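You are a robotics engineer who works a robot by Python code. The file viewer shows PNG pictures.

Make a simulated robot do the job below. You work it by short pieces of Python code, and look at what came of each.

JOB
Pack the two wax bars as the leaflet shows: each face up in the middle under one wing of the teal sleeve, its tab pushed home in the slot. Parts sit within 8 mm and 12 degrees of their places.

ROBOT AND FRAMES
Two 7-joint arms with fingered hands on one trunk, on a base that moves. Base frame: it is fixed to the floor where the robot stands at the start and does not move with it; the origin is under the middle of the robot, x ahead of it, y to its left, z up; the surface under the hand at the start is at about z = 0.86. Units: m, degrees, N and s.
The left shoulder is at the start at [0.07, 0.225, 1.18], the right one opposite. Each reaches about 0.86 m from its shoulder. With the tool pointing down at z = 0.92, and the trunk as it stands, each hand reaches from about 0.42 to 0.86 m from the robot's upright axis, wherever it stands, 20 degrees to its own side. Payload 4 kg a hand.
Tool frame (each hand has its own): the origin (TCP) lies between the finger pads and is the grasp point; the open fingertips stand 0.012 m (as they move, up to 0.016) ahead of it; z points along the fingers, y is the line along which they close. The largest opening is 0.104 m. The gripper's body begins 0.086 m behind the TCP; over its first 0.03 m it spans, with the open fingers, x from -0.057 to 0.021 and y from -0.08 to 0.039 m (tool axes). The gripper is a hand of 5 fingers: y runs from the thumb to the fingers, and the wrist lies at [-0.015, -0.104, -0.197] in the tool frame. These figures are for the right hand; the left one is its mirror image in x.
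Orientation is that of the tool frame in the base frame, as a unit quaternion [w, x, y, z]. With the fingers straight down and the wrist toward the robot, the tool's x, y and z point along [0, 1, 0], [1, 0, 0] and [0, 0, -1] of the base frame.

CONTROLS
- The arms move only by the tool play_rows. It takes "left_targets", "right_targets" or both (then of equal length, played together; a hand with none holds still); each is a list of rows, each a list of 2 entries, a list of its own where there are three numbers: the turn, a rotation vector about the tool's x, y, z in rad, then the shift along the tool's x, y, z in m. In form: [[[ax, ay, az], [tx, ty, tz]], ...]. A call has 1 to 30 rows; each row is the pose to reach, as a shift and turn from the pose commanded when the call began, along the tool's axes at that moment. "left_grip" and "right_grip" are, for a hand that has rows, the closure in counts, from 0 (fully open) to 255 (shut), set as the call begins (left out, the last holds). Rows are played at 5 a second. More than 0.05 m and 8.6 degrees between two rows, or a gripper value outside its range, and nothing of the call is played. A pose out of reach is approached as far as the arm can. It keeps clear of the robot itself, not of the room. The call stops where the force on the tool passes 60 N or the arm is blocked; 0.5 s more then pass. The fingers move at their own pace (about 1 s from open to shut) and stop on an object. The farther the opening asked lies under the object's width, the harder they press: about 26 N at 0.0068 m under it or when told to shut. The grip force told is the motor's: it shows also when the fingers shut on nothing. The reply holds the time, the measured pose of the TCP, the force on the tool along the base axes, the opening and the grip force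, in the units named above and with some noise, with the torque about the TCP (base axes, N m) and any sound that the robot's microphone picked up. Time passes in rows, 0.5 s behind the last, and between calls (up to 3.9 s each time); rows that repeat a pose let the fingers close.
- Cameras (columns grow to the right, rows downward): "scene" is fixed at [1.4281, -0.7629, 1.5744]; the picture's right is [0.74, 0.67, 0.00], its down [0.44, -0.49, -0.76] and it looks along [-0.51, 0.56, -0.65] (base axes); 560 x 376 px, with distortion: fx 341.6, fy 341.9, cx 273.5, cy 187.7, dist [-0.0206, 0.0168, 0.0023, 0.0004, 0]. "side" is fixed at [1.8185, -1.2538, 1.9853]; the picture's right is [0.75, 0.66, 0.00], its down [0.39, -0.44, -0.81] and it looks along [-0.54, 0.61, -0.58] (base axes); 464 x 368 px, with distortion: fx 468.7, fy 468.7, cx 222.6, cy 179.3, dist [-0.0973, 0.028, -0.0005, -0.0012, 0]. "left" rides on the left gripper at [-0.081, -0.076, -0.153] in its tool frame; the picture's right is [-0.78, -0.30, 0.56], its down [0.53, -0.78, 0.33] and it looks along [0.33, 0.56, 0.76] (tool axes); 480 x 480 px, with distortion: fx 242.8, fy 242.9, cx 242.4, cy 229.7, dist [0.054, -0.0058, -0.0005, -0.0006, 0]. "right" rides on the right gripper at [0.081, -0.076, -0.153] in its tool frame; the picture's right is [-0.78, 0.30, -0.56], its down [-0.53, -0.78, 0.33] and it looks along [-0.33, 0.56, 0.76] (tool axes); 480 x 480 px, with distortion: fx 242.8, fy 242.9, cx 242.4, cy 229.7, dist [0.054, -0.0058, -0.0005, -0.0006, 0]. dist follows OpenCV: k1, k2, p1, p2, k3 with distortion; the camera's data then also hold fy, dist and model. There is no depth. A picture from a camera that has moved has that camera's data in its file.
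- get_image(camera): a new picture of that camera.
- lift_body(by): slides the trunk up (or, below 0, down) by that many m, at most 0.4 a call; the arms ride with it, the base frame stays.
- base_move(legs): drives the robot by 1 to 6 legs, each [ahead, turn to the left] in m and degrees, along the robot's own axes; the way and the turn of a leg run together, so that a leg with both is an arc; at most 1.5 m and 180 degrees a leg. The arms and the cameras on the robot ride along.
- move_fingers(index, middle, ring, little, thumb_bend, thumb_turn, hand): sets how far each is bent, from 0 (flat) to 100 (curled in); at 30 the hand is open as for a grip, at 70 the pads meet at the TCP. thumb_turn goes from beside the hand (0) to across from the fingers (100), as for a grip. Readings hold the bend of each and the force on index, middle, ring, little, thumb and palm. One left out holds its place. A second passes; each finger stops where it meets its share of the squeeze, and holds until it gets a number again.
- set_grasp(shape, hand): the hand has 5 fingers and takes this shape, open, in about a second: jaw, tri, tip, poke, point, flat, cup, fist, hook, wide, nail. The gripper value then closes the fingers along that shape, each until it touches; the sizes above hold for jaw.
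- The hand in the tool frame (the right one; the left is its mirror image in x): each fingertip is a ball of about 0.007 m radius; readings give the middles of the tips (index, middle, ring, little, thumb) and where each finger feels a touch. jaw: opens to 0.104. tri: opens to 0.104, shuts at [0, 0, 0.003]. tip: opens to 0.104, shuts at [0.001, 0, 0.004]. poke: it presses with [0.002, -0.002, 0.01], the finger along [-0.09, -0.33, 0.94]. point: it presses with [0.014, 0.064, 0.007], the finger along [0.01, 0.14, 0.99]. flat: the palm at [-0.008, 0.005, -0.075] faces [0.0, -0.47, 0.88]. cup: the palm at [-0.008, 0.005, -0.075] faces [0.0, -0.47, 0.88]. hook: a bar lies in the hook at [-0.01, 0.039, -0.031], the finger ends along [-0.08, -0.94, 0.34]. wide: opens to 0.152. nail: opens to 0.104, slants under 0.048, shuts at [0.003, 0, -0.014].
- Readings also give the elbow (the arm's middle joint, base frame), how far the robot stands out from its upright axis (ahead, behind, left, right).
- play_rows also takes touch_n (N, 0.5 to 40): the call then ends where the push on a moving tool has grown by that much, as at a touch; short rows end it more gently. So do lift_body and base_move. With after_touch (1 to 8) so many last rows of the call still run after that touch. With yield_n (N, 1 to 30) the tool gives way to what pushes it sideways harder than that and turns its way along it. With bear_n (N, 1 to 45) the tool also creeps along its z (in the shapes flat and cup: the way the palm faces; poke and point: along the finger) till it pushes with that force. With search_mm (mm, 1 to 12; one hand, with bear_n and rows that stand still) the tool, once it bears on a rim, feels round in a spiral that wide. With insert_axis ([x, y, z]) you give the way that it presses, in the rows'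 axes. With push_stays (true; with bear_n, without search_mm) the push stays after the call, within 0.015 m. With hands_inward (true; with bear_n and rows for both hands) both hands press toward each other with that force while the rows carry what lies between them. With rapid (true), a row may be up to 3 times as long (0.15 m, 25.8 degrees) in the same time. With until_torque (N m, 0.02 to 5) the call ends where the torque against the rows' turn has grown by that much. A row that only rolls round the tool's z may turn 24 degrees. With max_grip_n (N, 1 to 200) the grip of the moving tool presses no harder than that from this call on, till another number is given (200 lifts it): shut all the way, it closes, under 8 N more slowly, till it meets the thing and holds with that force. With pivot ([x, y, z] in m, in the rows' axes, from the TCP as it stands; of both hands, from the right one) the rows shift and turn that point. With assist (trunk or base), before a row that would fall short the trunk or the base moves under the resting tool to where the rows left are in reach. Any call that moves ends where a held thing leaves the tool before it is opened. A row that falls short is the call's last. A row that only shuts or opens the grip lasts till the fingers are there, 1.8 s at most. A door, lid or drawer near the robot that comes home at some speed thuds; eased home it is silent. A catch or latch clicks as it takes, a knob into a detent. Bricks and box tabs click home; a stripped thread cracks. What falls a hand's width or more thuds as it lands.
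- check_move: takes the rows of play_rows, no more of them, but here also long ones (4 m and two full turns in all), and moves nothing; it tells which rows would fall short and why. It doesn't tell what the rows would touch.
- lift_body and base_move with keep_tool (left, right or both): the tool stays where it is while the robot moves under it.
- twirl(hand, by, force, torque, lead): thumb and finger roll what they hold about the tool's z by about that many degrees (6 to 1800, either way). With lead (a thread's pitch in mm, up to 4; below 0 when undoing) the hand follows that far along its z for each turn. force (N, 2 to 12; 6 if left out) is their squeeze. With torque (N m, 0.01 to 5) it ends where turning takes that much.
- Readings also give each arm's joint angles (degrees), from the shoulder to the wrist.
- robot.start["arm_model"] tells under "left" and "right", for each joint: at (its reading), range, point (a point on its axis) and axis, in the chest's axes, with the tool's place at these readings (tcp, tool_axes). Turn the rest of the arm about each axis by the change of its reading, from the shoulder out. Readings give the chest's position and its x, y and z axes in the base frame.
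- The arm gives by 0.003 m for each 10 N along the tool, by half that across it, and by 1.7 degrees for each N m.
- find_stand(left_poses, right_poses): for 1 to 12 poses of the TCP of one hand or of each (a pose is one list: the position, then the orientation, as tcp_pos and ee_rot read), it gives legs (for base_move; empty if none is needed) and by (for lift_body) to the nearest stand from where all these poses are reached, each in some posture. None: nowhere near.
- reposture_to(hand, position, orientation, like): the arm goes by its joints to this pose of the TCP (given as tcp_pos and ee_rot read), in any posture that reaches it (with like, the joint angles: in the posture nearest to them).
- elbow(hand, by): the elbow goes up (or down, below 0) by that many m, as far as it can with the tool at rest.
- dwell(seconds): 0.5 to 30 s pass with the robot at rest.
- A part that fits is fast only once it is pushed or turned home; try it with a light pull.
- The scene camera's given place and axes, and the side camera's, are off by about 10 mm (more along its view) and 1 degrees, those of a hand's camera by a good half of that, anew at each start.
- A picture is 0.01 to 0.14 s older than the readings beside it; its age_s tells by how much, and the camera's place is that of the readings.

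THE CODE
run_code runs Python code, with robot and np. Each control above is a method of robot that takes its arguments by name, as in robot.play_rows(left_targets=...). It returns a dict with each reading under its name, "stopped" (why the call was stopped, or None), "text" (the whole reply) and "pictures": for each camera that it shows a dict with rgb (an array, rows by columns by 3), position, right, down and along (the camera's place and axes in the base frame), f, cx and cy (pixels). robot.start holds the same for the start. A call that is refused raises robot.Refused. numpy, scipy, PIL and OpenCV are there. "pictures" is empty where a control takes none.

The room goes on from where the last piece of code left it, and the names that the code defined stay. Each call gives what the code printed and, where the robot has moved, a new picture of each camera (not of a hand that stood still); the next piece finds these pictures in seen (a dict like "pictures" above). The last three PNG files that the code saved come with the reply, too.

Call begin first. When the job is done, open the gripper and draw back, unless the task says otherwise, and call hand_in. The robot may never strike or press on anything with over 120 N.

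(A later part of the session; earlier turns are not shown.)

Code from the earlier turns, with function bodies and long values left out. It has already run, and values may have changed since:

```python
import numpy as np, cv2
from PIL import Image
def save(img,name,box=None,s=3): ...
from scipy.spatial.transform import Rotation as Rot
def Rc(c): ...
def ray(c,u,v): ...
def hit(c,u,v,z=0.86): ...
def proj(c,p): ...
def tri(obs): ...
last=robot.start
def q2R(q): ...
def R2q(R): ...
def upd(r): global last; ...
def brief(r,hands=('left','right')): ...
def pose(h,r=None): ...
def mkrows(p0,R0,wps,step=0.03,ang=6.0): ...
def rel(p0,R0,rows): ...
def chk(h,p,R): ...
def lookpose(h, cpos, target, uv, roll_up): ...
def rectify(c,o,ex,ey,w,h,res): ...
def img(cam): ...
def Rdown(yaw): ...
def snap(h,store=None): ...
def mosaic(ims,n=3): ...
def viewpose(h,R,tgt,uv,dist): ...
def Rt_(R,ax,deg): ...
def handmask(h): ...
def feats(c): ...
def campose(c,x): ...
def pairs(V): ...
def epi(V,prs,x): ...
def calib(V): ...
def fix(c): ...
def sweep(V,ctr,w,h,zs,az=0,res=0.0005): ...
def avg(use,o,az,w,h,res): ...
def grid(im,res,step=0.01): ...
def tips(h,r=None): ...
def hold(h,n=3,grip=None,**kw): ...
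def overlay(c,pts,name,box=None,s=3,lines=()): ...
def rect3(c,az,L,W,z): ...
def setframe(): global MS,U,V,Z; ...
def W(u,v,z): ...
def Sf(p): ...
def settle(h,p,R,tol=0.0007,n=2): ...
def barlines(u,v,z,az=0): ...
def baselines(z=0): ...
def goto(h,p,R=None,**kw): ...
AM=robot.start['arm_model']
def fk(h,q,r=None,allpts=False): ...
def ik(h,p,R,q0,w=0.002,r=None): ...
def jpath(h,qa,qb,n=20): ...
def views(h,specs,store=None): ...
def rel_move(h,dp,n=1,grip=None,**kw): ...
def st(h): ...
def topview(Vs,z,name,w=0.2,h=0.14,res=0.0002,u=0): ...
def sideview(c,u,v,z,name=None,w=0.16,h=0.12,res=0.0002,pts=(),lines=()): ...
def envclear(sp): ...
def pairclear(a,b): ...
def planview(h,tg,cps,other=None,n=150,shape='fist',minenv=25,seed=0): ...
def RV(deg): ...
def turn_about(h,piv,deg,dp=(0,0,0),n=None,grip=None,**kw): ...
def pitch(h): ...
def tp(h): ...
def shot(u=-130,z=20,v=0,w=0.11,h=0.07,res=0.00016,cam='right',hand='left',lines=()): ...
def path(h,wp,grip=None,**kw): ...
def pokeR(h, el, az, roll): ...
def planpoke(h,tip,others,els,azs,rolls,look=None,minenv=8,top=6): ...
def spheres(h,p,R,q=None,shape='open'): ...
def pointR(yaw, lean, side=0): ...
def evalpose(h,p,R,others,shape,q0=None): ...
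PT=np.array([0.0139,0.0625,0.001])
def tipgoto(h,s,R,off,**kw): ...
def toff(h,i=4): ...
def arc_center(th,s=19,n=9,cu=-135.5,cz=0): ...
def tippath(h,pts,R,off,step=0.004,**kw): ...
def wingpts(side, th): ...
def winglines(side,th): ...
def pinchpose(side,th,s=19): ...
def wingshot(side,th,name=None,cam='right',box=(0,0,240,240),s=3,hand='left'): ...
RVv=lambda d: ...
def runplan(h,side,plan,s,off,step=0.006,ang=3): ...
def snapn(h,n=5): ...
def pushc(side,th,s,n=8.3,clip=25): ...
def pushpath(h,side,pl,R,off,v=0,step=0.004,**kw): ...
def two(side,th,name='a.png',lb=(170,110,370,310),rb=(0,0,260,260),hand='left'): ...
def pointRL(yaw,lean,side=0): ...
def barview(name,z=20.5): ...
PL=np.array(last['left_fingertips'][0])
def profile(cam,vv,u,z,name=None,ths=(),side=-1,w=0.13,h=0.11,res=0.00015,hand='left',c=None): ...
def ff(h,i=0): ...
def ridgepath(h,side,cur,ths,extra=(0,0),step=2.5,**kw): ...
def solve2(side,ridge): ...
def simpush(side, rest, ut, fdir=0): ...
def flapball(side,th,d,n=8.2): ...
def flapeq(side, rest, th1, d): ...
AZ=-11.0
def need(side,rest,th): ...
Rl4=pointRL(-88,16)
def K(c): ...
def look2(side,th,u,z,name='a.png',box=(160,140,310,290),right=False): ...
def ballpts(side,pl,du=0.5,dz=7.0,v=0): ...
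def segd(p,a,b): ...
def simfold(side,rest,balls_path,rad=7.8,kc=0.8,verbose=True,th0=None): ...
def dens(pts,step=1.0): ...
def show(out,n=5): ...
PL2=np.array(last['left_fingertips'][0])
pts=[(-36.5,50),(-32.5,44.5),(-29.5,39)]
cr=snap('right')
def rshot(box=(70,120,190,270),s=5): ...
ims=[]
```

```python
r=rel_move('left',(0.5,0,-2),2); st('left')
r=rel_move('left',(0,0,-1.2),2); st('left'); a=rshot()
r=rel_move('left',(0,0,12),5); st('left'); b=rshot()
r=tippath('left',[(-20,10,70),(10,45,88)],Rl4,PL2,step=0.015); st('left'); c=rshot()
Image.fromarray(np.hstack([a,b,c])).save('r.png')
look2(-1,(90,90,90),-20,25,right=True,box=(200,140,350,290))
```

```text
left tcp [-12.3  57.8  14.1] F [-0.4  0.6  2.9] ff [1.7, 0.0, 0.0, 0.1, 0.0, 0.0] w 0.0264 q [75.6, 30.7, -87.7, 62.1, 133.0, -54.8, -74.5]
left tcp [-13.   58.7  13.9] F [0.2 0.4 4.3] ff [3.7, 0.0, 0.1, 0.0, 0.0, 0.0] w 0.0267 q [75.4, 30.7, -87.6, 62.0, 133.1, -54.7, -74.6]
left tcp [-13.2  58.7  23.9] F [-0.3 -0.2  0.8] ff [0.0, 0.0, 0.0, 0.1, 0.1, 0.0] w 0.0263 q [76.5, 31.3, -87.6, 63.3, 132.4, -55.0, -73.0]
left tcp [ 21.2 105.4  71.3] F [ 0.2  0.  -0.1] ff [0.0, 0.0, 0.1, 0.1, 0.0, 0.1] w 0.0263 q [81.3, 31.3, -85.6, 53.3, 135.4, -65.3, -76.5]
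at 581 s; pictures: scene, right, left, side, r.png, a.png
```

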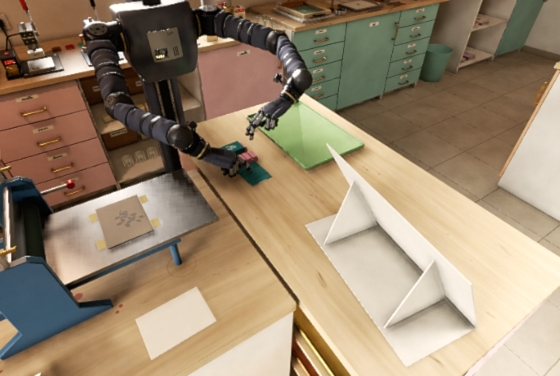

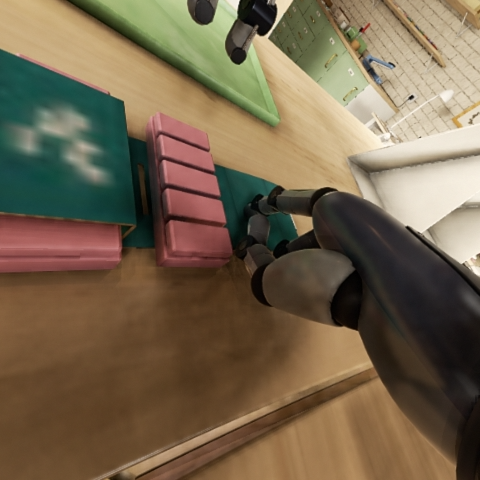

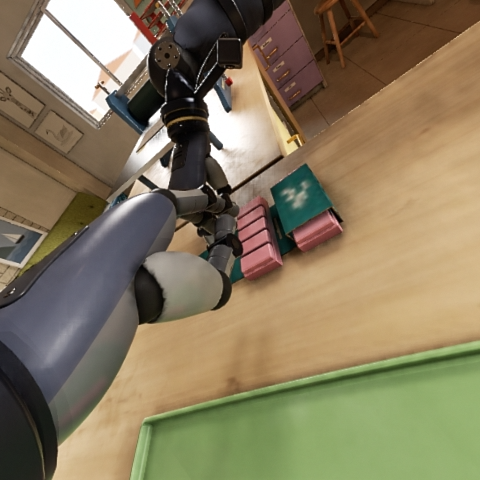

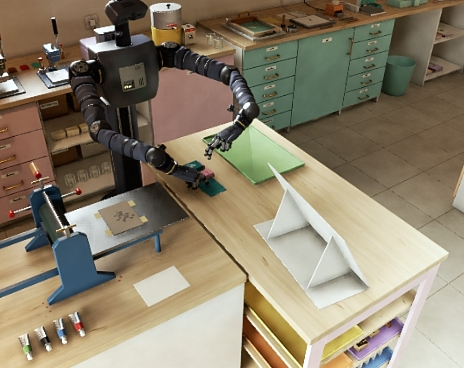

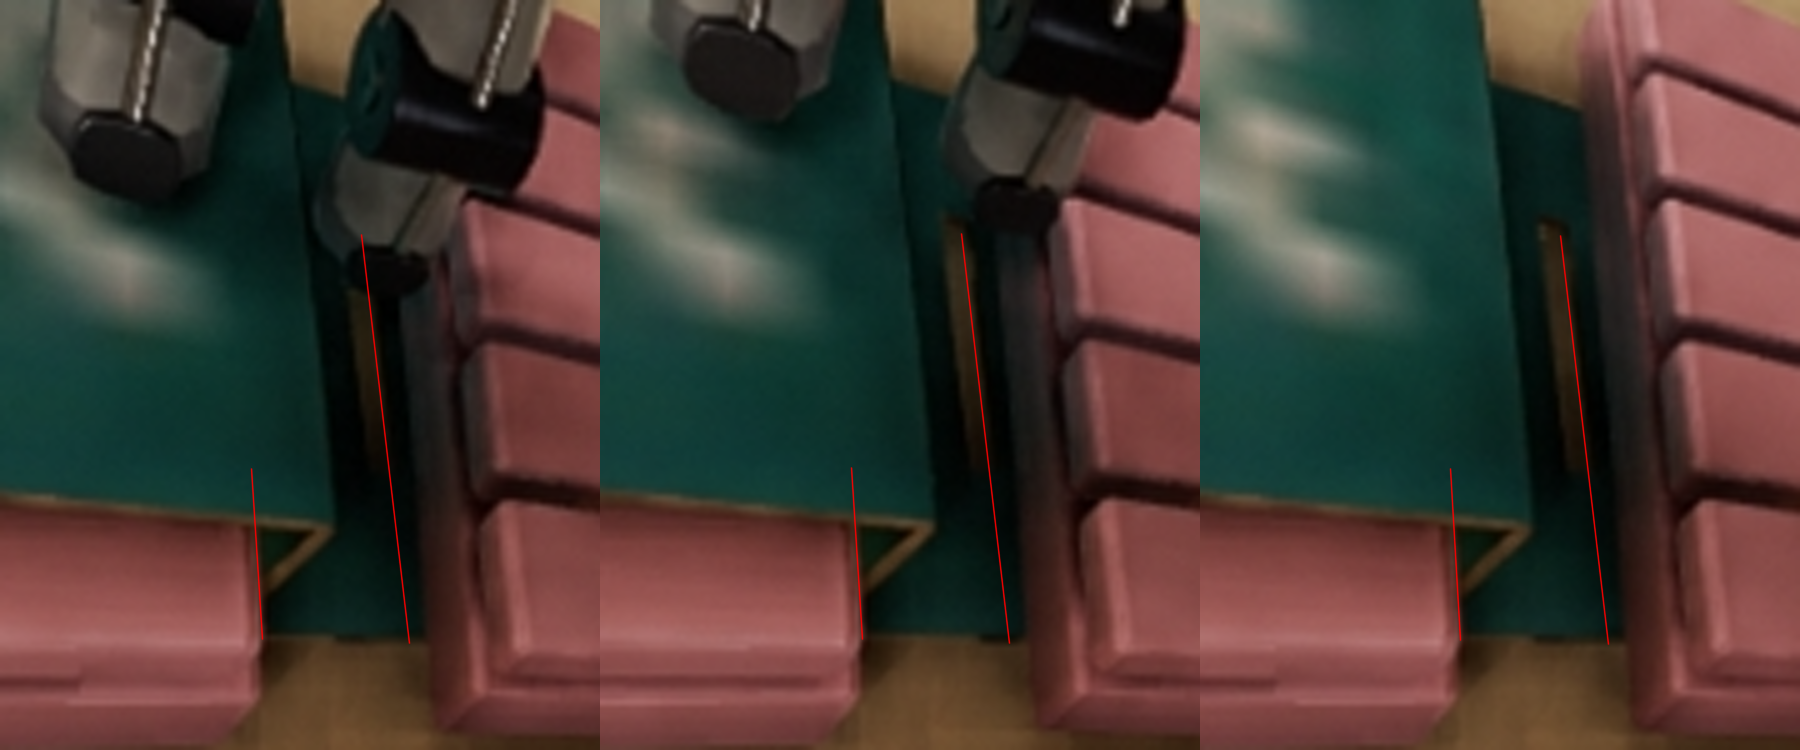

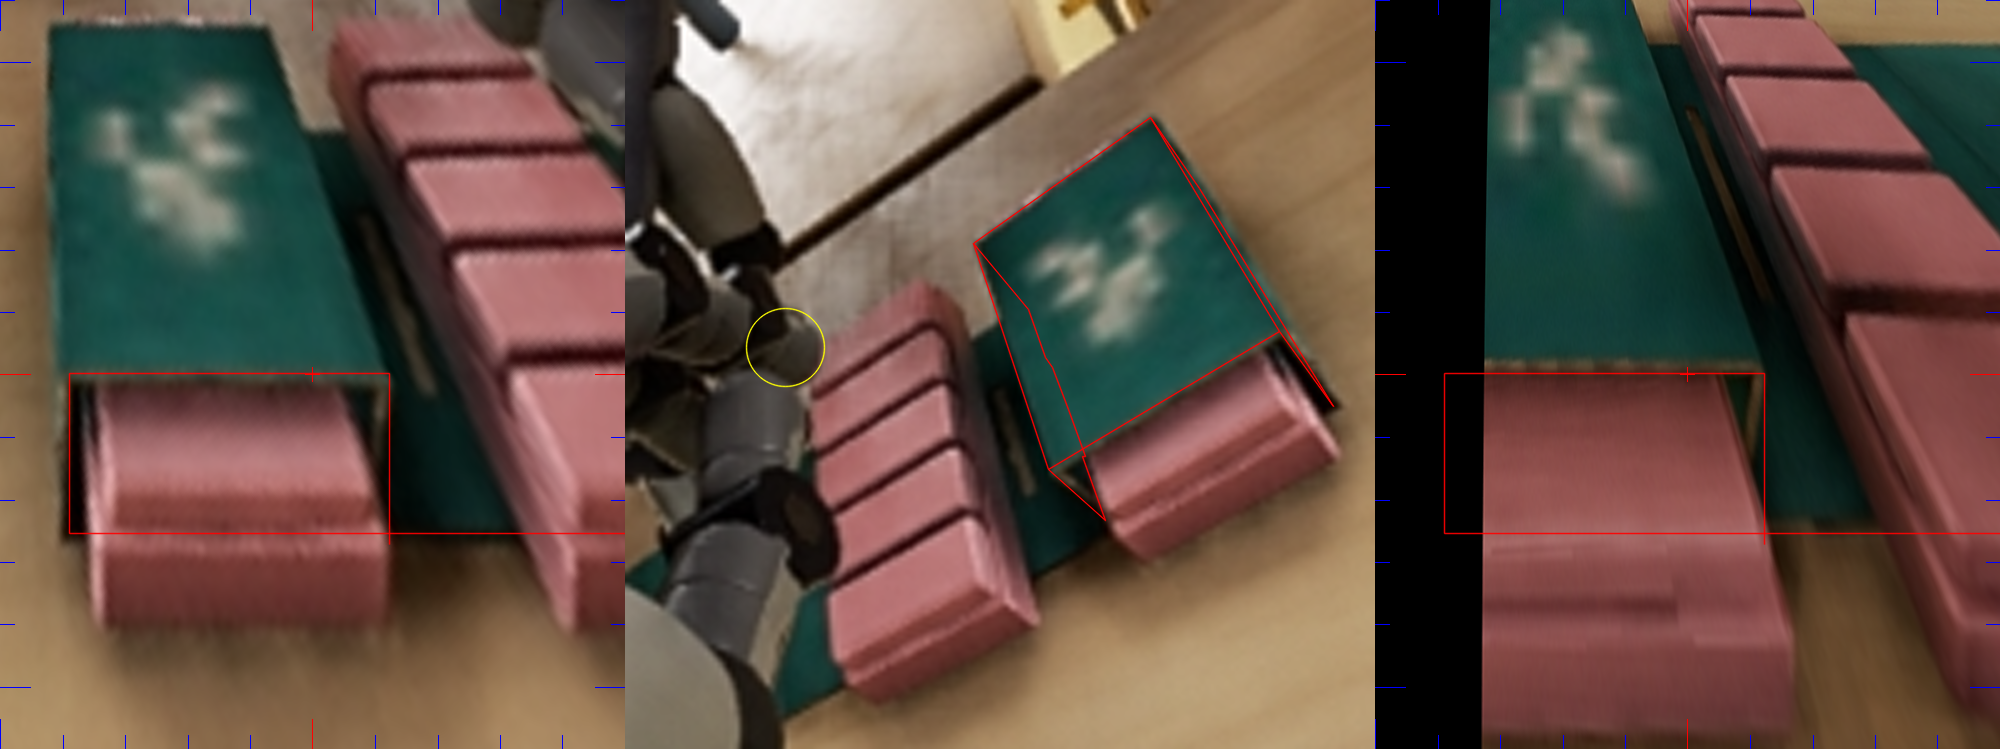

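```python
print(last['text'])
print(Sf(np.array([0.044,0.003,0.86])))
```

```text
time_s: 581.3
left_tcp_pos: [0.7085, -0.0382, 0.9313]
left_ee_rot: [0.14, 0.987, -0.075, -0.01]
left_contact_force: [0.2, 0.0, -0.1]
left_wrist_torque: [0.03, 0.0, 0.01]
left_grip_width: 0.0263
left_grasp_force: 0.0
left_shape: fingers
left_bend: [29.0, 28.0, 100.0, 100.0, 93.0, 95.0]
left_finger forces: [0.0, 0.0, 0.1, 0.1, 0.0, 0.1]
left_fingertips: [[-0.0138, 0.062, 0.0002], [0.0112, 0.0637, 0.0041], [0.0251, -0.0085, -0.0626], [0.0366, -0.0093, -0.0674], [-0.0176, 0.031, -0.0265]]
left_joint angles: [81.3, 31.3, -85.6, 53.3, 135.4, -65.3, -76.5]
left_elbow: [0.489, 0.2784, 1.1185]
right_tcp_pos: [0.7287, -0.2182, 0.8565]
right_ee_rot: [0.028, 0.364, 0.927, 0.079]
right_contact_force: [-0.5, -0.4, 8.4]
right_still pressing with: 8
right_wrist_torque: [0.44, -0.27, 0.04]
right_grip_width: 0.0001
right_grasp_force: 0.0
right_shape: point
right_bend: [29.0, 100.0, 100.0, 100.0, 99.0, 87.0]
right_finger forces: [8.2, 0.0, 0.0, 0.1, 0.0, 0.0]
right_fingertips: [[0.0141, 0.0616, 0.001], [-0.0089, -0.0061, -0.0567], [-0.026, -0.0096, -0.0625], [-0.0364, -0.01, -0.0668], [0.0185, 0.0306, -0.0272]]
right_touch: [[0.0133, 0.0625, 0.0049], -, -, -, -]
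right_joint angles: [64.5, 10.3, -48.8, 42.1, 80.3, -58.7, -48.8]
right_elbow: [0.3368, -0.3504, 1.0319]
left joints allow a turn about the tool's z of: [30.0, -50.0]
trunk travel left (down, up): [-0.659, 0.281]
robot x, y, heading: [0.0444, 0.0027, -14.3]
stands out: [0.775, 0.27, 0.445, 0.348]
chest position: [0.0457, 0.0018, 1.1607]
chest axes: [[0.969, -0.2472, 0.001], [0.2472, 0.969, 0.0], [-0.001, 0.0003, 1.0]]
[-638.9292   19.0119    0.    ]
at 581 s; pictures: none, as the robot has not moved
```

```python
def shifted(d,turn=0,dz=0):
    r=dict(last); x,y,hd=last['robot x, y, heading']; a=np.radians(hd)
    Rz=Rot.from_euler('z',turn,degrees=True).as_matrix(); c=np.array(last['chest position']); b=np.array([x,y,0])
    r['chest position']=(b+Rz@(c-b)+np.array([d*np.cos(a),d*np.sin(a),dz])).tolist(); r['chest axes']=(Rz@np.array(last['chest axes']).T).T.tolist(); return r
def sph_r(h,p,R,q,shape,r):
    out=spheres(h,p,R,None,shape); pts=fk(h,q,r,allpts=True)[2]; e,w=pts[3],pts[5]
    return np.vstack([out]+[np.r_[e+(w-e)*t,0.05] for t in np.linspace(0,1,6)])
def solve(h,s,R,off,r,shape,q0=None):
    p=W(*s)-R@off; q,e,ea=ik(h,p,R,last[h+'_joint angles'] if q0 is None else q0,w=0.02,r=r); rg=np.array(AM[h]['range'])
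    return q,e,ea,sph_r(h,p,R,q,shape,r),np.minimum(q-rg[:,0],rg[:,1]-q)
print(np.array(AM['left']['range']).tolist())
NX=np.array([0.0,0.032,-0.006])
for d in (0.05,0.09):
  r_=shifted(d)
  for nh,ph,sg in(('left','right',1),('right','left',-1)):
    for ny in (0,20):
      Rn=RV(10)@Rdown(AZ-sg*ny)
      qn,en,_,sn,mn=solve(nh,(168,sg*8,7),Rn,NX,r_,'open')
      qn2,en2,_,sn2,mn2=solve(nh,(125,sg*8,32),Rn,NX,r_,'open')
      for py,pl_ in((62,10),(75,22),(90,22)):
        Rp=pointR(sg*py,pl_); qp,ep,_,sp,mp=solve(ph,(100,-sg*30,6),Rp,PT if ph=='right' else PL,r_,'point')
        print(d,nh,'yaw',ny,'err',round(en,1),'q4',round(qn[3]),'mg',round(mn.min()),'| pin',py,pl_,'err',round(ep,1),'q4',round(qp[3]),'mg',round(mp.min()),'env',round(envclear(sp[:7])),'| pair',round(pairclear(sn,sp)),round(pairclear(sn2,sp)))
```

```text
[[-66.0, 170.0], [-23.0, 147.0], [-147.0, 147.0], [2.0, 144.0], [-164.0, 164.0], [-115.0, 115.0], [-172.0, 172.0]]
0.05 left yaw 0 err 0.0 q4 40 mg 23 | pin 62 10 err 0.0 q4 59 mg 42 env 5 | pair 19 32
0.05 left yaw 0 err 0.0 q4 40 mg 23 | pin 75 22 err 0.0 q4 33 mg 31 env -19 | pair 23 36
0.05 left yaw 0 err 0.0 q4 40 mg 23 | pin 90 22 err 18.9 q4 7 mg 5 env -19 | pair 24 34
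0.05 left yaw 20 err 0.0 q4 41 mg 28 | pin 62 10 err 0.0 q4 59 mg 42 env 5 | pair 43 29
0.05 left yaw 20 err 0.0 q4 41 mg 28 | pin 75 22 err 0.0 q4 33 mg 31 env -19 | pair 48 33
0.05 left yaw 20 err 0.0 q4 41 mg 28 | pin 90 22 err 18.9 q4 7 mg 5 env -19 | pair 48 32
0.05 right yaw 0 err 0.0 q4 26 mg 14 | pin 62 10 err 0.0 q4 68 mg 42 env 18 | pair 18 30
0.05 right yaw 0 err 0.0 q4 26 mg 14 | pin 75 22 err 0.0 q4 49 mg 26 env -6 | pair 22 34
0.05 right yaw 0 err 0.0 q4 26 mg 14 | pin 90 22 err 7.2 q4 7 mg 5 env -6 | pair 23 33
0.05 right yaw 20 err 0.0 q4 26 mg 17 | pin 62 10 err 0.0 q4 68 mg 42 env 18 | pair 42 28
0.05 right yaw 20 err 0.0 q4 26 mg 17 | pin 75 22 err 0.0 q4 49 mg 26 env -6 | pair 47 32
0.05 right yaw 20 err 0.0 q4 26 mg 17 | pin 90 22 err 7.2 q4 7 mg 5 env -6 | pair 47 30
0.09 left yaw 0 err 0.0 q4 59 mg 32 | pin 62 10 err 0.0 q4 73 mg 48 env 5 | pair 19 32
0.09 left yaw 0 err 0.0 q4 59 mg 32 | pin 75 22 err 0.0 q4 55 mg 42 env -19 | pair 23 36
0.09 left yaw 0 err 0.0 q4 59 mg 32 | pin 90 22 err 1.6 q4 8 mg 6 env -19 | pair 24 34
0.09 left yaw 20 err 0.0 q4 60 mg 37 | pin 62 10 err 0.0 q4 73 mg 48 env 5 | pair 43 29
0.09 left yaw 20 err 0.0 q4 60 mg 37 | pin 75 22 err 0.0 q4 55 mg 42 env -19 | pair 48 33
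0.09 left yaw 20 err 0.0 q4 60 mg 37 | pin 90 22 err 1.6 q4 8 mg 6 env -19 | pair 48 32
0.09 right yaw 0 err 0.0 q4 51 mg 22 | pin 62 10 err 0.0 q4 81 mg 41 env 18 | pair 18 30
0.09 right yaw 0 err 0.0 q4 51 mg 22 | pin 75 22 err 0.0 q4 65 mg 28 env -6 | pair 22 34
0.09 right yaw 0 err 0.0 q4 51 mg 22 | pin 90 22 err 0.0 q4 37 mg 24 env -6 | pair 23 33
0.09 right yaw 20 err 0.0 q4 51 mg 26 | pin 62 10 err 0.0 q4 81 mg 41 env 18 | pair 42 28
0.09 right yaw 20 err 0.0 q4 51 mg 26 | pin 75 22 err 0.0 q4 65 mg 28 env -6 | pair 47 32
0.09 right yaw 20 err 0.0 q4 51 mg 26 | pin 90 22 err 0.0 q4 37 mg 24 env -6 | pair 47 30
at 581 s; pictures: none, as the robot has not moved
```

```python
oth=[spheres('right',*pose('right'),last['right_joint angles'],'point')]
for s in [(-100,100,120),(-200,120,120),(-290,120,120)]:
    print(s,[np.round(a) for a in evalpose('left',W(*s)-Rl4@PL,Rl4,oth,'point')])
r=tippath('left',[(-100,100,120),(-290,120,120)],Rl4,PL2,step=0.035); st('left')
cb=snap('left'); Image.fromarray(cb['rgb']).resize((960,960),Image.LANCZOS).save('l.png'); print(Sf(cb['position']))
```

```text
(-100, 100, 120) [array([ 83.,  55., -87.,  89., 133., -58., -66.]), np.float64(0.0), np.float64(0.0), np.int64(106), np.int64(189), np.int64(31)]
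(-200, 120, 120) [array([ 82.,  71., -87., 112., 130., -52., -61.]), np.float64(0.0), np.float64(0.0), np.int64(106), np.int64(242), np.int64(32)]
(-290, 120, 120) [array([ 80.,  84., -88., 131., 126., -47., -56.]), np.float64(0.0), np.float64(0.0), np.int64(106), np.int64(293), np.int64(13)]
left tcp [-275.8  180.7  101.5] F [0.1 0.3 0.2] ff [0.0, 0.0, 0.1, 0.1, 0.0, 0.0] w 0.0263 q [77.2, 83.1, -86.2, 129.9, 125.2, -46.5, -56.9]
[-361.1643  291.213   226.2   ]
at 584 s; pictures: scene, left, side, l.png
```

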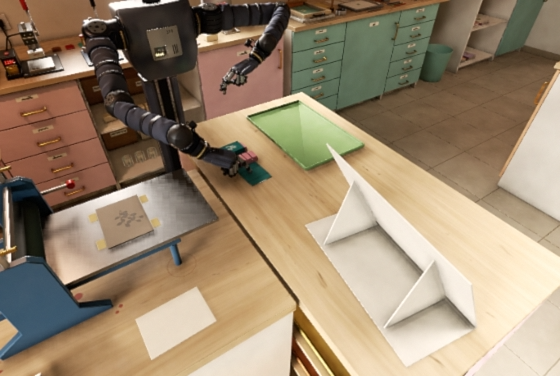

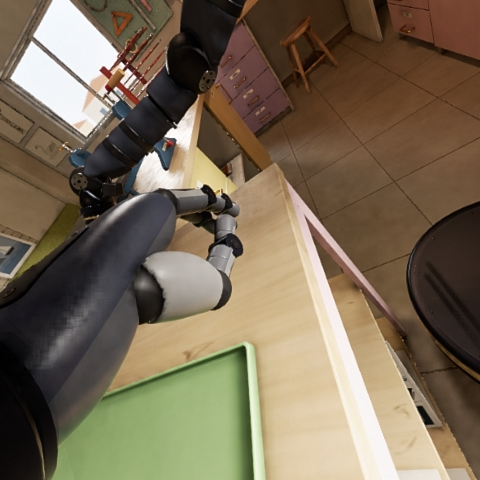

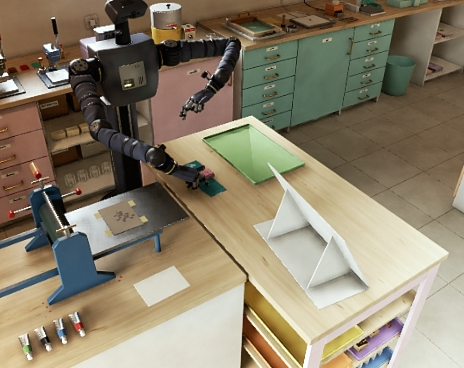

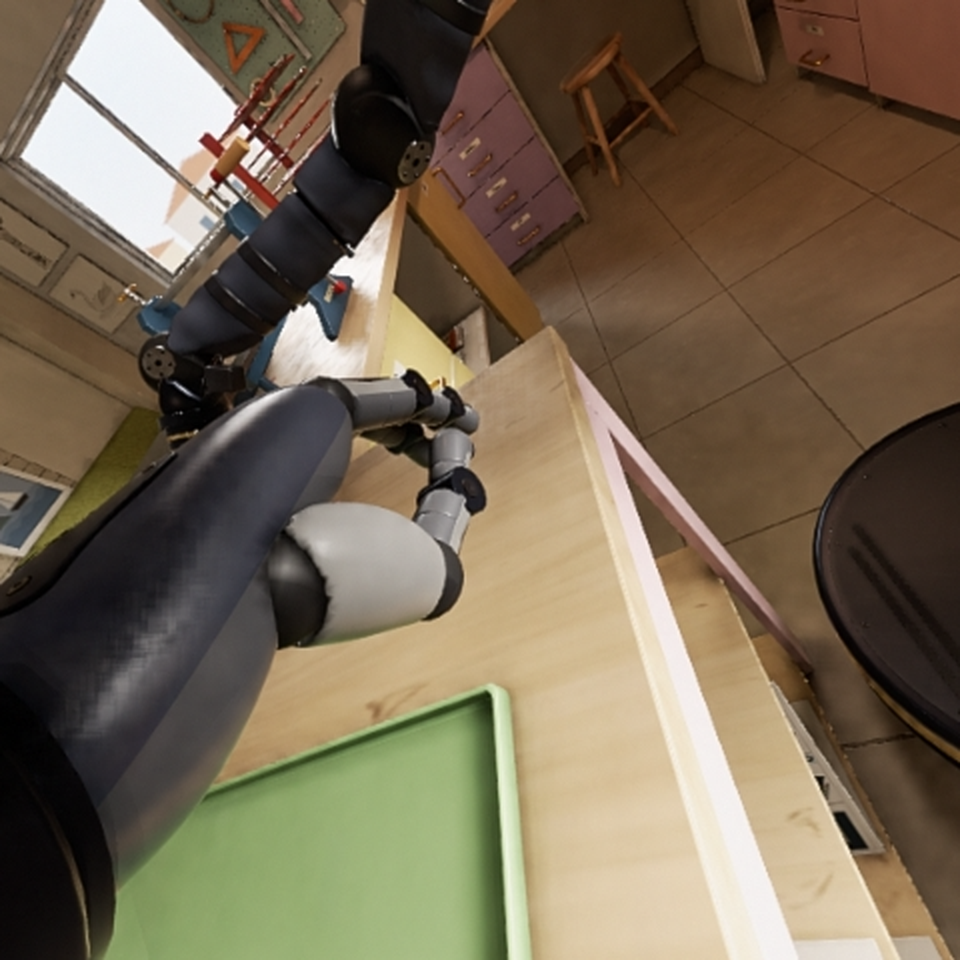

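```python
def backp(c,uv,z):
    n=cv2.undistortPoints(np.array([[uv]],float),K(c),np.array(c['dist'],float))[0,0]; d=Rc(c)@np.r_[n,1]
    return np.array(c['position'])+d*(z-c['position'][2])/d[2]
cbf=fix(cb)
for nm,uv,z in[('corner',(550/2,327/2),0.8585),('edge',(745/2,950/2),0.8585),('foot',(812/2,672/2),0.0),('shelf',(950/2,955/2),0.1),('shelf',(805/2,690/2),0.1)]:
    p=backp(cbf,uv,z); print(nm,p.round(3),Sf(p).round(),'dist from axis',np.hypot(p[0]-0.0444,p[1]-0.0027).round(3))
```

```text
corner [ 0.338 -0.179  0.858] [-315. -103.   -1.] dist from axis 0.346
edge [0.438 0.198 0.858] [-290.  285.   -1.] dist from axis 0.439
foot [ 0.361 -0.119  0.   ] [-305.  -40. -860.] dist from axis 0.339
shelf [0.457 0.207 0.1  ] [-272.  298. -760.] dist from axis 0.461
shelf [ 0.388 -0.072  0.1  ] [-287.   11. -760.] dist from axis 0.352
at 584 s; pictures: none, as the robot has not moved
```

```python
r=tippath('left',[(-100,110,130),(-20,110,130)],Rl4,PL2,step=0.035)
r=rel_move('right',(0,0,8),3); r=rel_move('right',(0,-10,40),3); st('right')
r=upd(robot.base_move(legs=[[0.038,0]])); brief(r); print(r['text'].splitlines()[-3:])
print(Sf(tips('right')[0]),Sf(tips('left')[0]))
```

```text
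right tcp [ 75.1 -79.5  40. ] F [ 0.7 -0.4  0.1] ff [0.0, 0.0, 0.0, 0.0, 0.1, 0.1] w 0.0961 q [66.9, 12.4, -48.5, 46.0, 78.9, -62.9, -44.6]
t 589.8 stopped None base [0.0867, -0.0047, -14.5]
  left [0.7312, 0.0215, 0.9708] [0.139, 0.987, -0.081, -0.012] F [0.9, -0.1, 0.0] w 0.0263 gf 0.1
  right [0.7643, -0.2382, 0.8959] [0.023, 0.365, 0.928, 0.067] F [0.2, 0.1, -0.3] w 0.0961 gf 0.0
['stands out: [0.777, 0.27, 0.503, 0.36]', 'chest position: [0.0856, -0.0092, 1.1683]', 'chest axes: [[0.9691, -0.2466, -0.002], [0.2466, 0.9691, -0.0002], [0.002, -0.0003, 1.0]]']
[134.8187 -20.957   44.5302] [ 20.0133 108.2907 127.753 ]
at 590 s; pictures: scene, right, left, side
```

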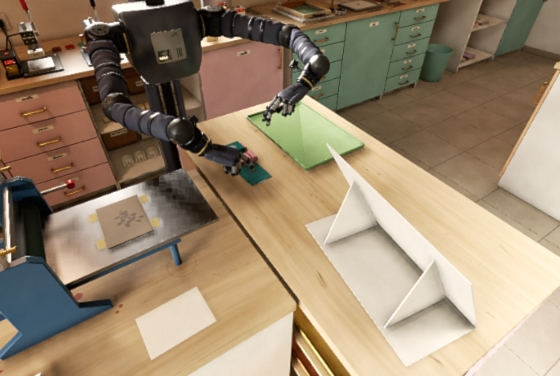

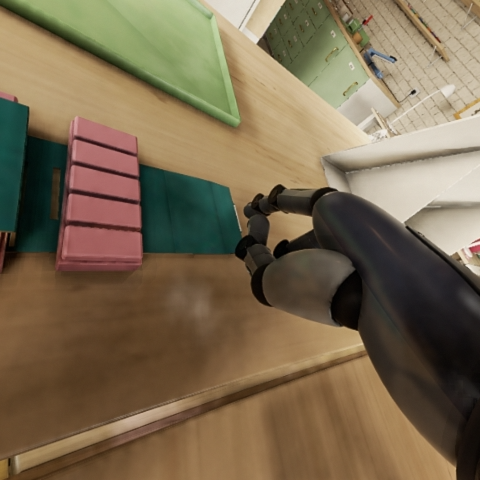

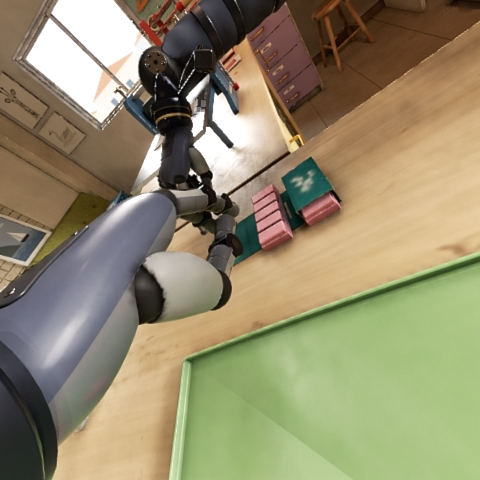

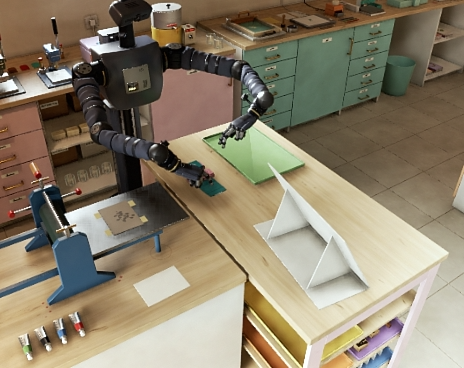

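```python
Vs=[snap('right') for i in range(3)]
im=grid(avg([fix(c) for c in Vs],W(85,0,0),AZ,0.2,0.13,0.0002),0.0002)
for u in (8,59,84.7,136,161,163.4): x=int(500+(u-85)/0.2); cv2.line(im,(x,60),(x,110),(255,0,0),1); cv2.line(im,(x,540),(x,590),(255,0,0),1)
Image.fromarray(im).save('t.png')
r=upd(robot.set_grasp(shape='nail',hand='left'))
for g in (100,120,140):
    r=hold('left',4,grip=g); print(g,last['left_grip_width'],last['left_bend'],last['left_fingertips'])
r=hold('left',4,grip=120)
```

```text
100 0.0635 [48.0, 93.0, 95.0, 96.0, 39.0, 100.0] [[0.0003, 0.0392, -0.0019], [0.0084, -0.0045, -0.0471], [0.0234, -0.0073, -0.0555], [0.0361, -0.0078, -0.0624], [0.0003, -0.0402, -0.0028]]
120 0.0548 [55.0, 93.0, 95.0, 96.0, 38.0, 100.0] [[0.0, 0.0339, -0.0091], [0.009, -0.0046, -0.0481], [0.025, -0.0067, -0.0555], [0.0361, -0.0078, -0.0624], [0.0006, -0.0331, -0.0098]]
140 0.047 [61.0, 93.0, 95.0, 96.0, 39.0, 100.0] [[-0.0013, 0.0299, -0.0143], [0.0093, -0.004, -0.047], [0.0247, -0.0068, -0.0545], [0.0372, -0.0088, -0.0619], [-0.0004, -0.0302, -0.0139]]
at 597 s; pictures: scene, left, side, t.png
```

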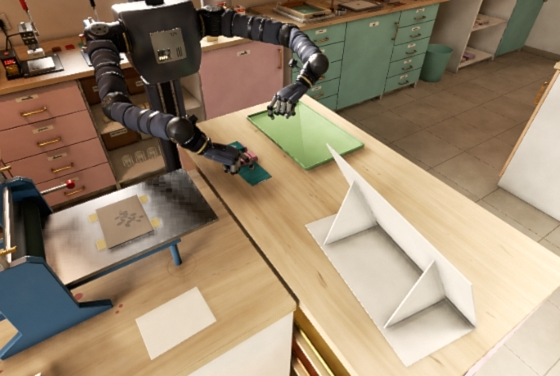

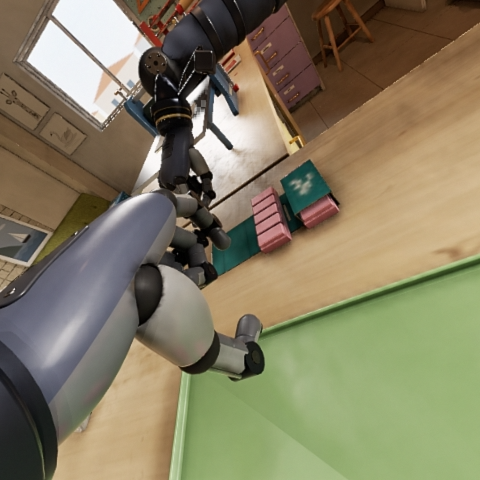

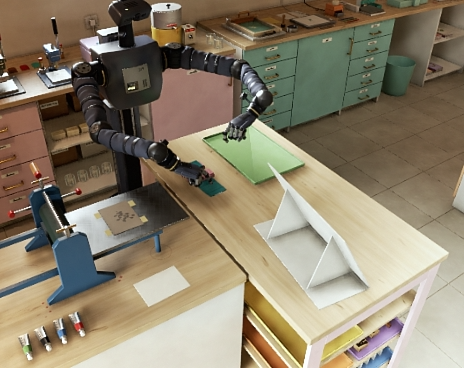

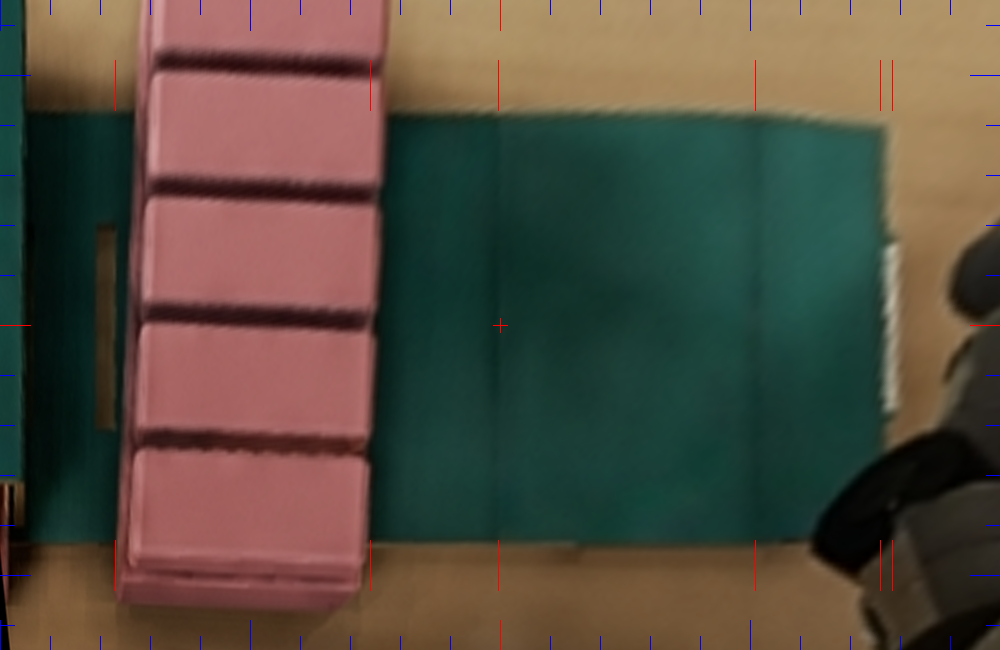

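```python
for tb,tt in[(38,60),(70,60),(100,60),(100,30),(70,30)]:
    for i in range(3):
        r=upd(robot.move_fingers(thumb_bend=tb,thumb_turn=tt,hand='left'))
        if abs(last['left_bend'][4]-tb)<3 and abs(last['left_bend'][5]-tt)<3: break
    print(tb,tt,last['left_bend'],last['left_fingertips'][0],last['left_fingertips'][4],last['left_finger forces'])
```

```text
38 60 [54.0, 93.0, 95.0, 96.0, 35.0, 78.0] [0.0, 0.0343, -0.0096] [-0.042, -0.0518, -0.003] [0.1, 0.0, 0.0, 0.1, 0.0, 0.0]
70 60 [54.0, 93.0, 95.0, 96.0, 78.0, 70.0] [0.0, 0.0343, -0.0096] [-0.0495, -0.0108, -0.0044] [0.0, 0.1, 0.0, 0.0, 0.1, 0.1]
100 60 [54.0, 93.0, 95.0, 96.0, 100.0, 81.0] [0.0, 0.0343, -0.0096] [-0.0229, 0.0362, -0.0347] [0.0, 0.0, 0.1, 0.0, 0.0, 0.1]
100 30 [54.0, 93.0, 95.0, 96.0, 100.0, 81.0] [0.0, 0.0343, -0.0096] [-0.0229, 0.0362, -0.0347] [0.0, 0.0, 0.0, 0.0, 0.0, 0.0]
70 30 [54.0, 93.0, 95.0, 96.0, 76.0, 66.0] [0.0, 0.0343, -0.0096] [-0.053, -0.0092, -0.0077] [0.0, 0.0, 0.1, 0.1, 0.0, 0.0]
at 614 s; pictures: scene, side
```

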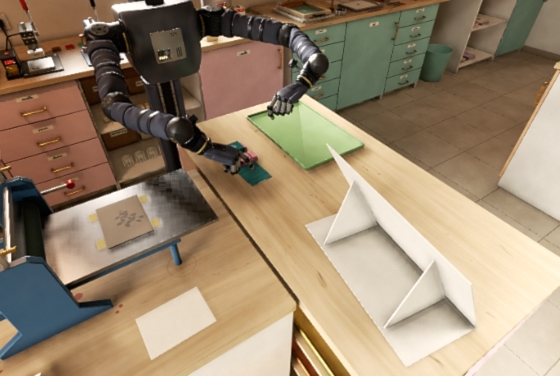

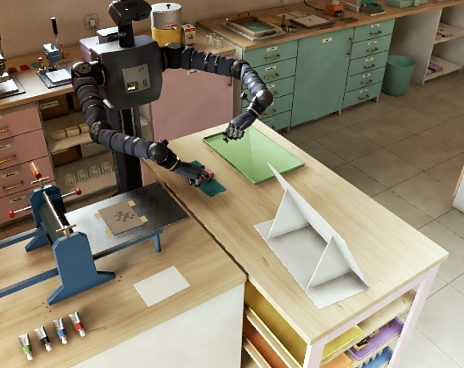

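```python
r=upd(robot.set_grasp(shape='nail',hand='left')); r=hold('left',6,grip=120); print(last['left_bend'],last['left_fingertips'])
NX=np.array(last['left_fingertips'][0])
Rh=pointR(60,10)
r=tipgoto('right',(104,-28,22),Rh,PT,step=0.012)
r=tipgoto('right',(104,-28,10),Rh,PT,step=0.004)
r=hold('right',8,bear_n=12,push_stays=True); st('right'); print(Sf(tips('right')[0]).round(1))
oth=[spheres('right',*pose('right'),last['right_joint angles'],'point')]
Rn=RV(10)@Rdown(AZ-4)
for s in [(100,100,130),(176,30,80),(176,9,25),(170,9,6),(143,9,32),(128,9,25)]:
    print(s,[np.round(a) for a in evalpose('left',W(*s)-Rn@NX,Rn,oth,'open')])
```

```text
[54.0, 93.0, 95.0, 96.0, 38.0, 100.0] [[0.0003, 0.0351, -0.0092], [0.0093, -0.004, -0.047], [0.0247, -0.0068, -0.0545], [0.0364, -0.0083, -0.0611], [0.0004, -0.0349, -0.0097]]
right tcp [ 88.4 -84.6  -7.9] F [-1.2 -2.   9.2] ff [9.6, 0.0, 0.0, 0.0, 0.0, 0.1] w 0.0 q [58.7, 15.7, -46.3, 52.1, 81.0, -59.5, -49.4]
[107.1 -22.4   6.5]
(100, 100, 130) [array([ 95.,  28., -92.,  77.,  74., -73.,  51.]), np.float64(0.0), np.float64(0.0), np.int64(109), np.int64(134), np.int64(42)]
(176, 30, 80) [array([  95.,    4., -111.,   39.,   93.,  -59.,   38.]), np.float64(0.0), np.float64(0.0), np.int64(59), np.int64(59), np.int64(27)]
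(176, 9, 25) [array([  89.,   -2., -113.,   31.,   94.,  -54.,   37.]), np.float64(0.0), np.float64(0.0), np.int64(4), np.int64(19), np.int64(21)]
(170, 9, 6) [array([  88.,   -1., -113.,   34.,   91.,  -53.,   40.]), np.float64(0.0), np.float64(0.0), np.int64(-15), np.int64(21), np.int64(22)]
(143, 9, 32) [array([  89.,    7., -105.,   51.,   79.,  -59.,   50.]), np.float64(0.0), np.float64(0.0), np.int64(-2), np.int64(32), np.int64(30)]
(128, 9, 25) [array([  87.,   10., -100.,   57.,   72.,  -62.,   54.]), np.float64(0.0), np.float64(0.0), np.int64(-9), np.int64(25), np.int64(33)]
at 622 s; pictures: scene, right, side
```

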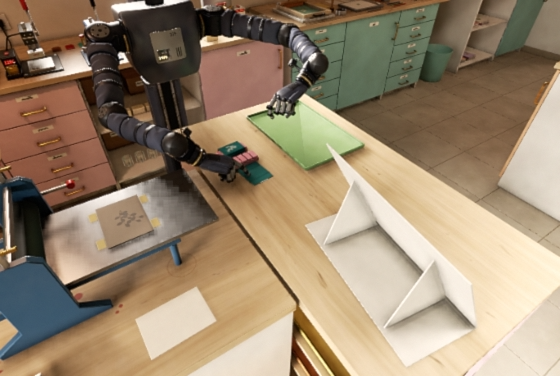

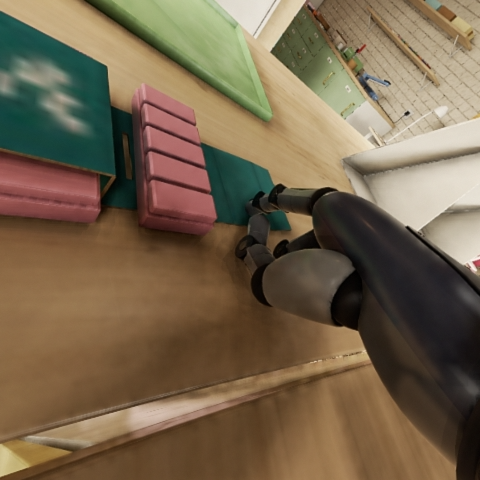

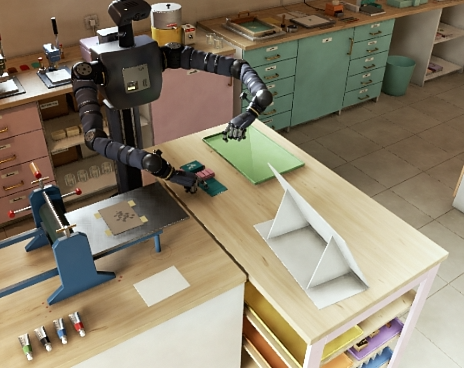

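```python
r=tipgoto('left',(100,100,130),Rn,NX,step=0.03,ang=7)
r=tippath('left',[(176,40,80),(176,10,40),(176,9,18)],Rn,NX,step=0.015); st('left'); st('right'); print(Sf(tips('left')[[0,4]]).round(1))
cl=fix(snap('left')); overlay(cl,tips('left')[[0]],'l.png',(160,130,340,310),5,winglines(1,(0,0,0)))
```

```text
left tcp [139.1  12.5  13.9] F [ 0.1 -0.4  0. ] ff [0.0, 0.0, 0.0, 0.1, 0.1, 0.1] w 0.0545 q [88.1, -1.4, -111.4, 31.6, 91.5, -54.4, 37.5]
right tcp [ 89.7 -82.3  -6.7] F [ 0.4 -0.  12.6] ff [12.5, 0.1, 0.1, 0.0, 0.0, 0.0] w 0.0961 q [58.8, 15.7, -46.3, 52.5, 81.0, -59.2, -49.1]
[[175.2  10.3  17. ]
 [106.5  15.4  29.4]]
at 629 s; pictures: scene, right, left, side, l.png
```

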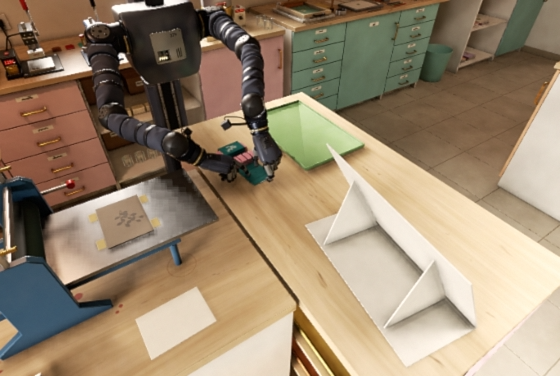

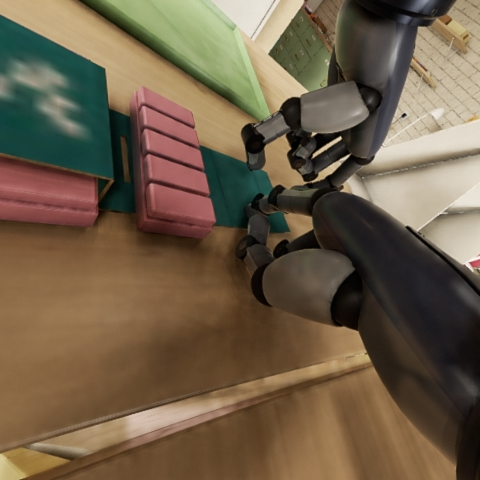

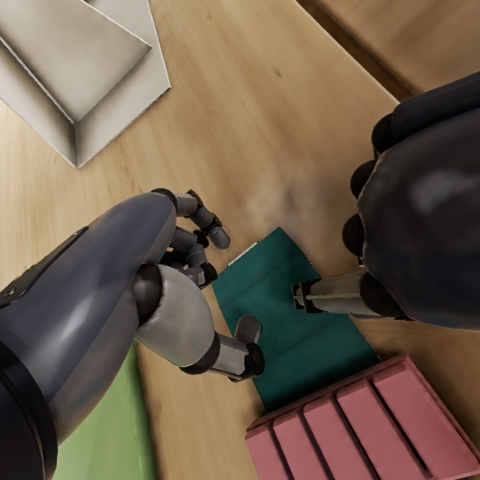

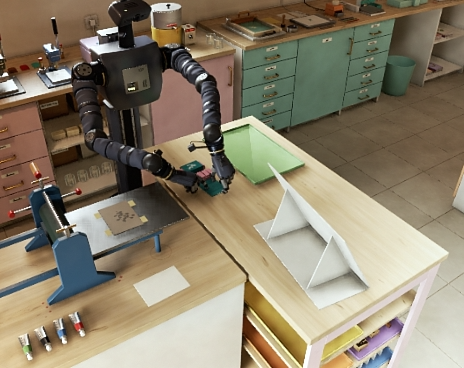

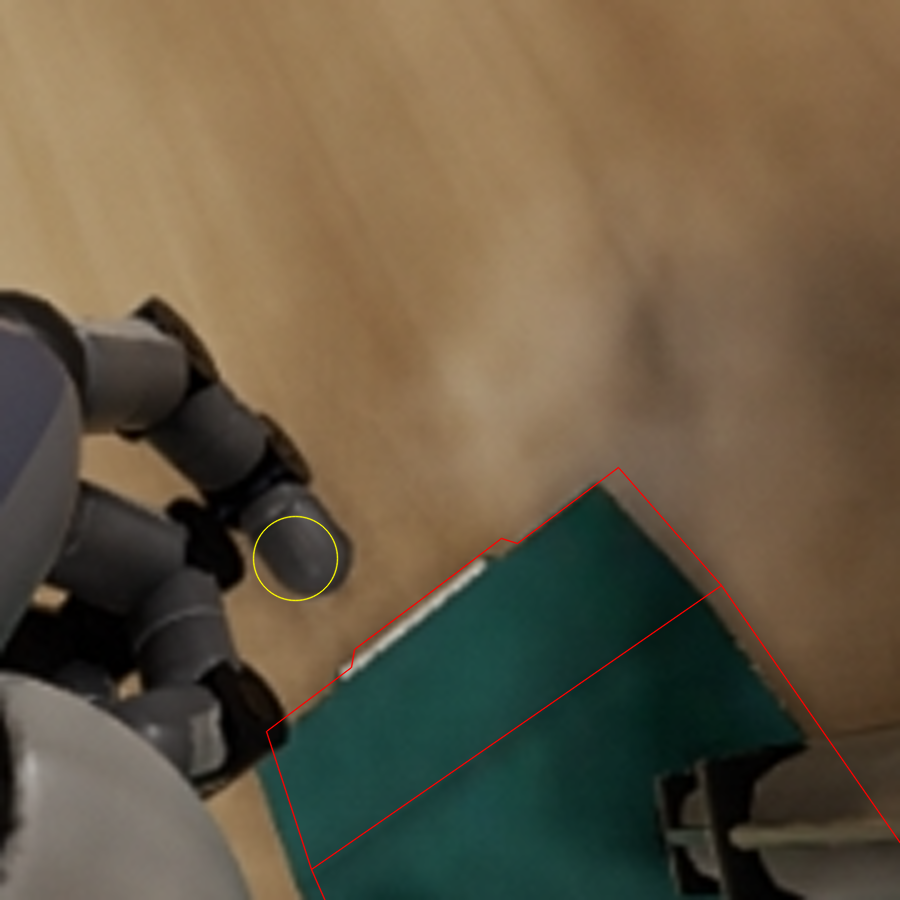

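```python
def lshot(box=(180,170,330,320),s=4):
    cl=fix(snap('left')); return overlay(cl,[],None,box,s,())
def info(h='left',i=0):
    r=last; print(' tip',Sf(tips(h)[i]).round(1),'F',(np.array(r[h+'_contact_force'])@MS).round(1),'ff',r[h+'_finger forces'][:2],r[h+'_finger forces'][4],end=' '); 
    t=last.get(h+'_touch')
    if t and t[i] is not None: toff(h,i)
    else: print()
    for l in r['text'].splitlines():
        if 'heard' in l: print('  >>',l)
r=tipgoto('left',(175,6,11),Rn,NX,step=0.004); info()
for k in range(8):
    r=rel_move('left',(0,0,-1),1); info()
    if ff('left')>0.5: break
ims=[lshot()]
for k in range(9):
    r=rel_move('left',(-1.5,0,0),1); info()
    if (np.array(r['left_contact_force'])@MS)[0]>2 and ff('left')>2: break
ims.append(lshot())
Image.fromarray(np.hstack(ims)).save('l.png')
```

```text
tip [176.1   6.5  13.6] F [-0.3  0.9 -0.1] ff [0.1, 0.0] 0.0 
 tip [175.6   3.8  11. ] F [ 0.2 -0.5  0.5] ff [0.0, 0.0] 0.0 
 tip [174.3   4.8  10.3] F [-0.9 -0.4  0.4] ff [0.1, 0.1] 0.0 
 tip [175.3   5.3   9.9] F [ 0.7  0.  -0.2] ff [0.0, 0.1] 0.1 
 tip [175.5   5.8   8. ] F [-0.6  0.3  0.6] ff [0.0, 0.0] 0.1 
 tip [173.9   5.6   7.4] F [ 0.3 -0.   1. ] ff [0.9, 0.0] 0.1    contact [170.5   3.4   0.1] rel tip [-3.4 -2.2 -7.3]
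 tip [174.    5.3   8.2] F [ 0.9 -0.7  4. ] ff [3.4, 0.0] 0.0    contact [170.5   1.1  -0.8] rel tip [-3.5 -4.2 -9. ]
 tip [171.6   6.1   8.8] F [ 2.2 -0.3  3.2] ff [3.2, 0.0] 0.1    contact [168.4   2.6   0.2] rel tip [-3.1 -3.4 -8.6]
at 634 s; pictures: scene, left, side, l.png
```

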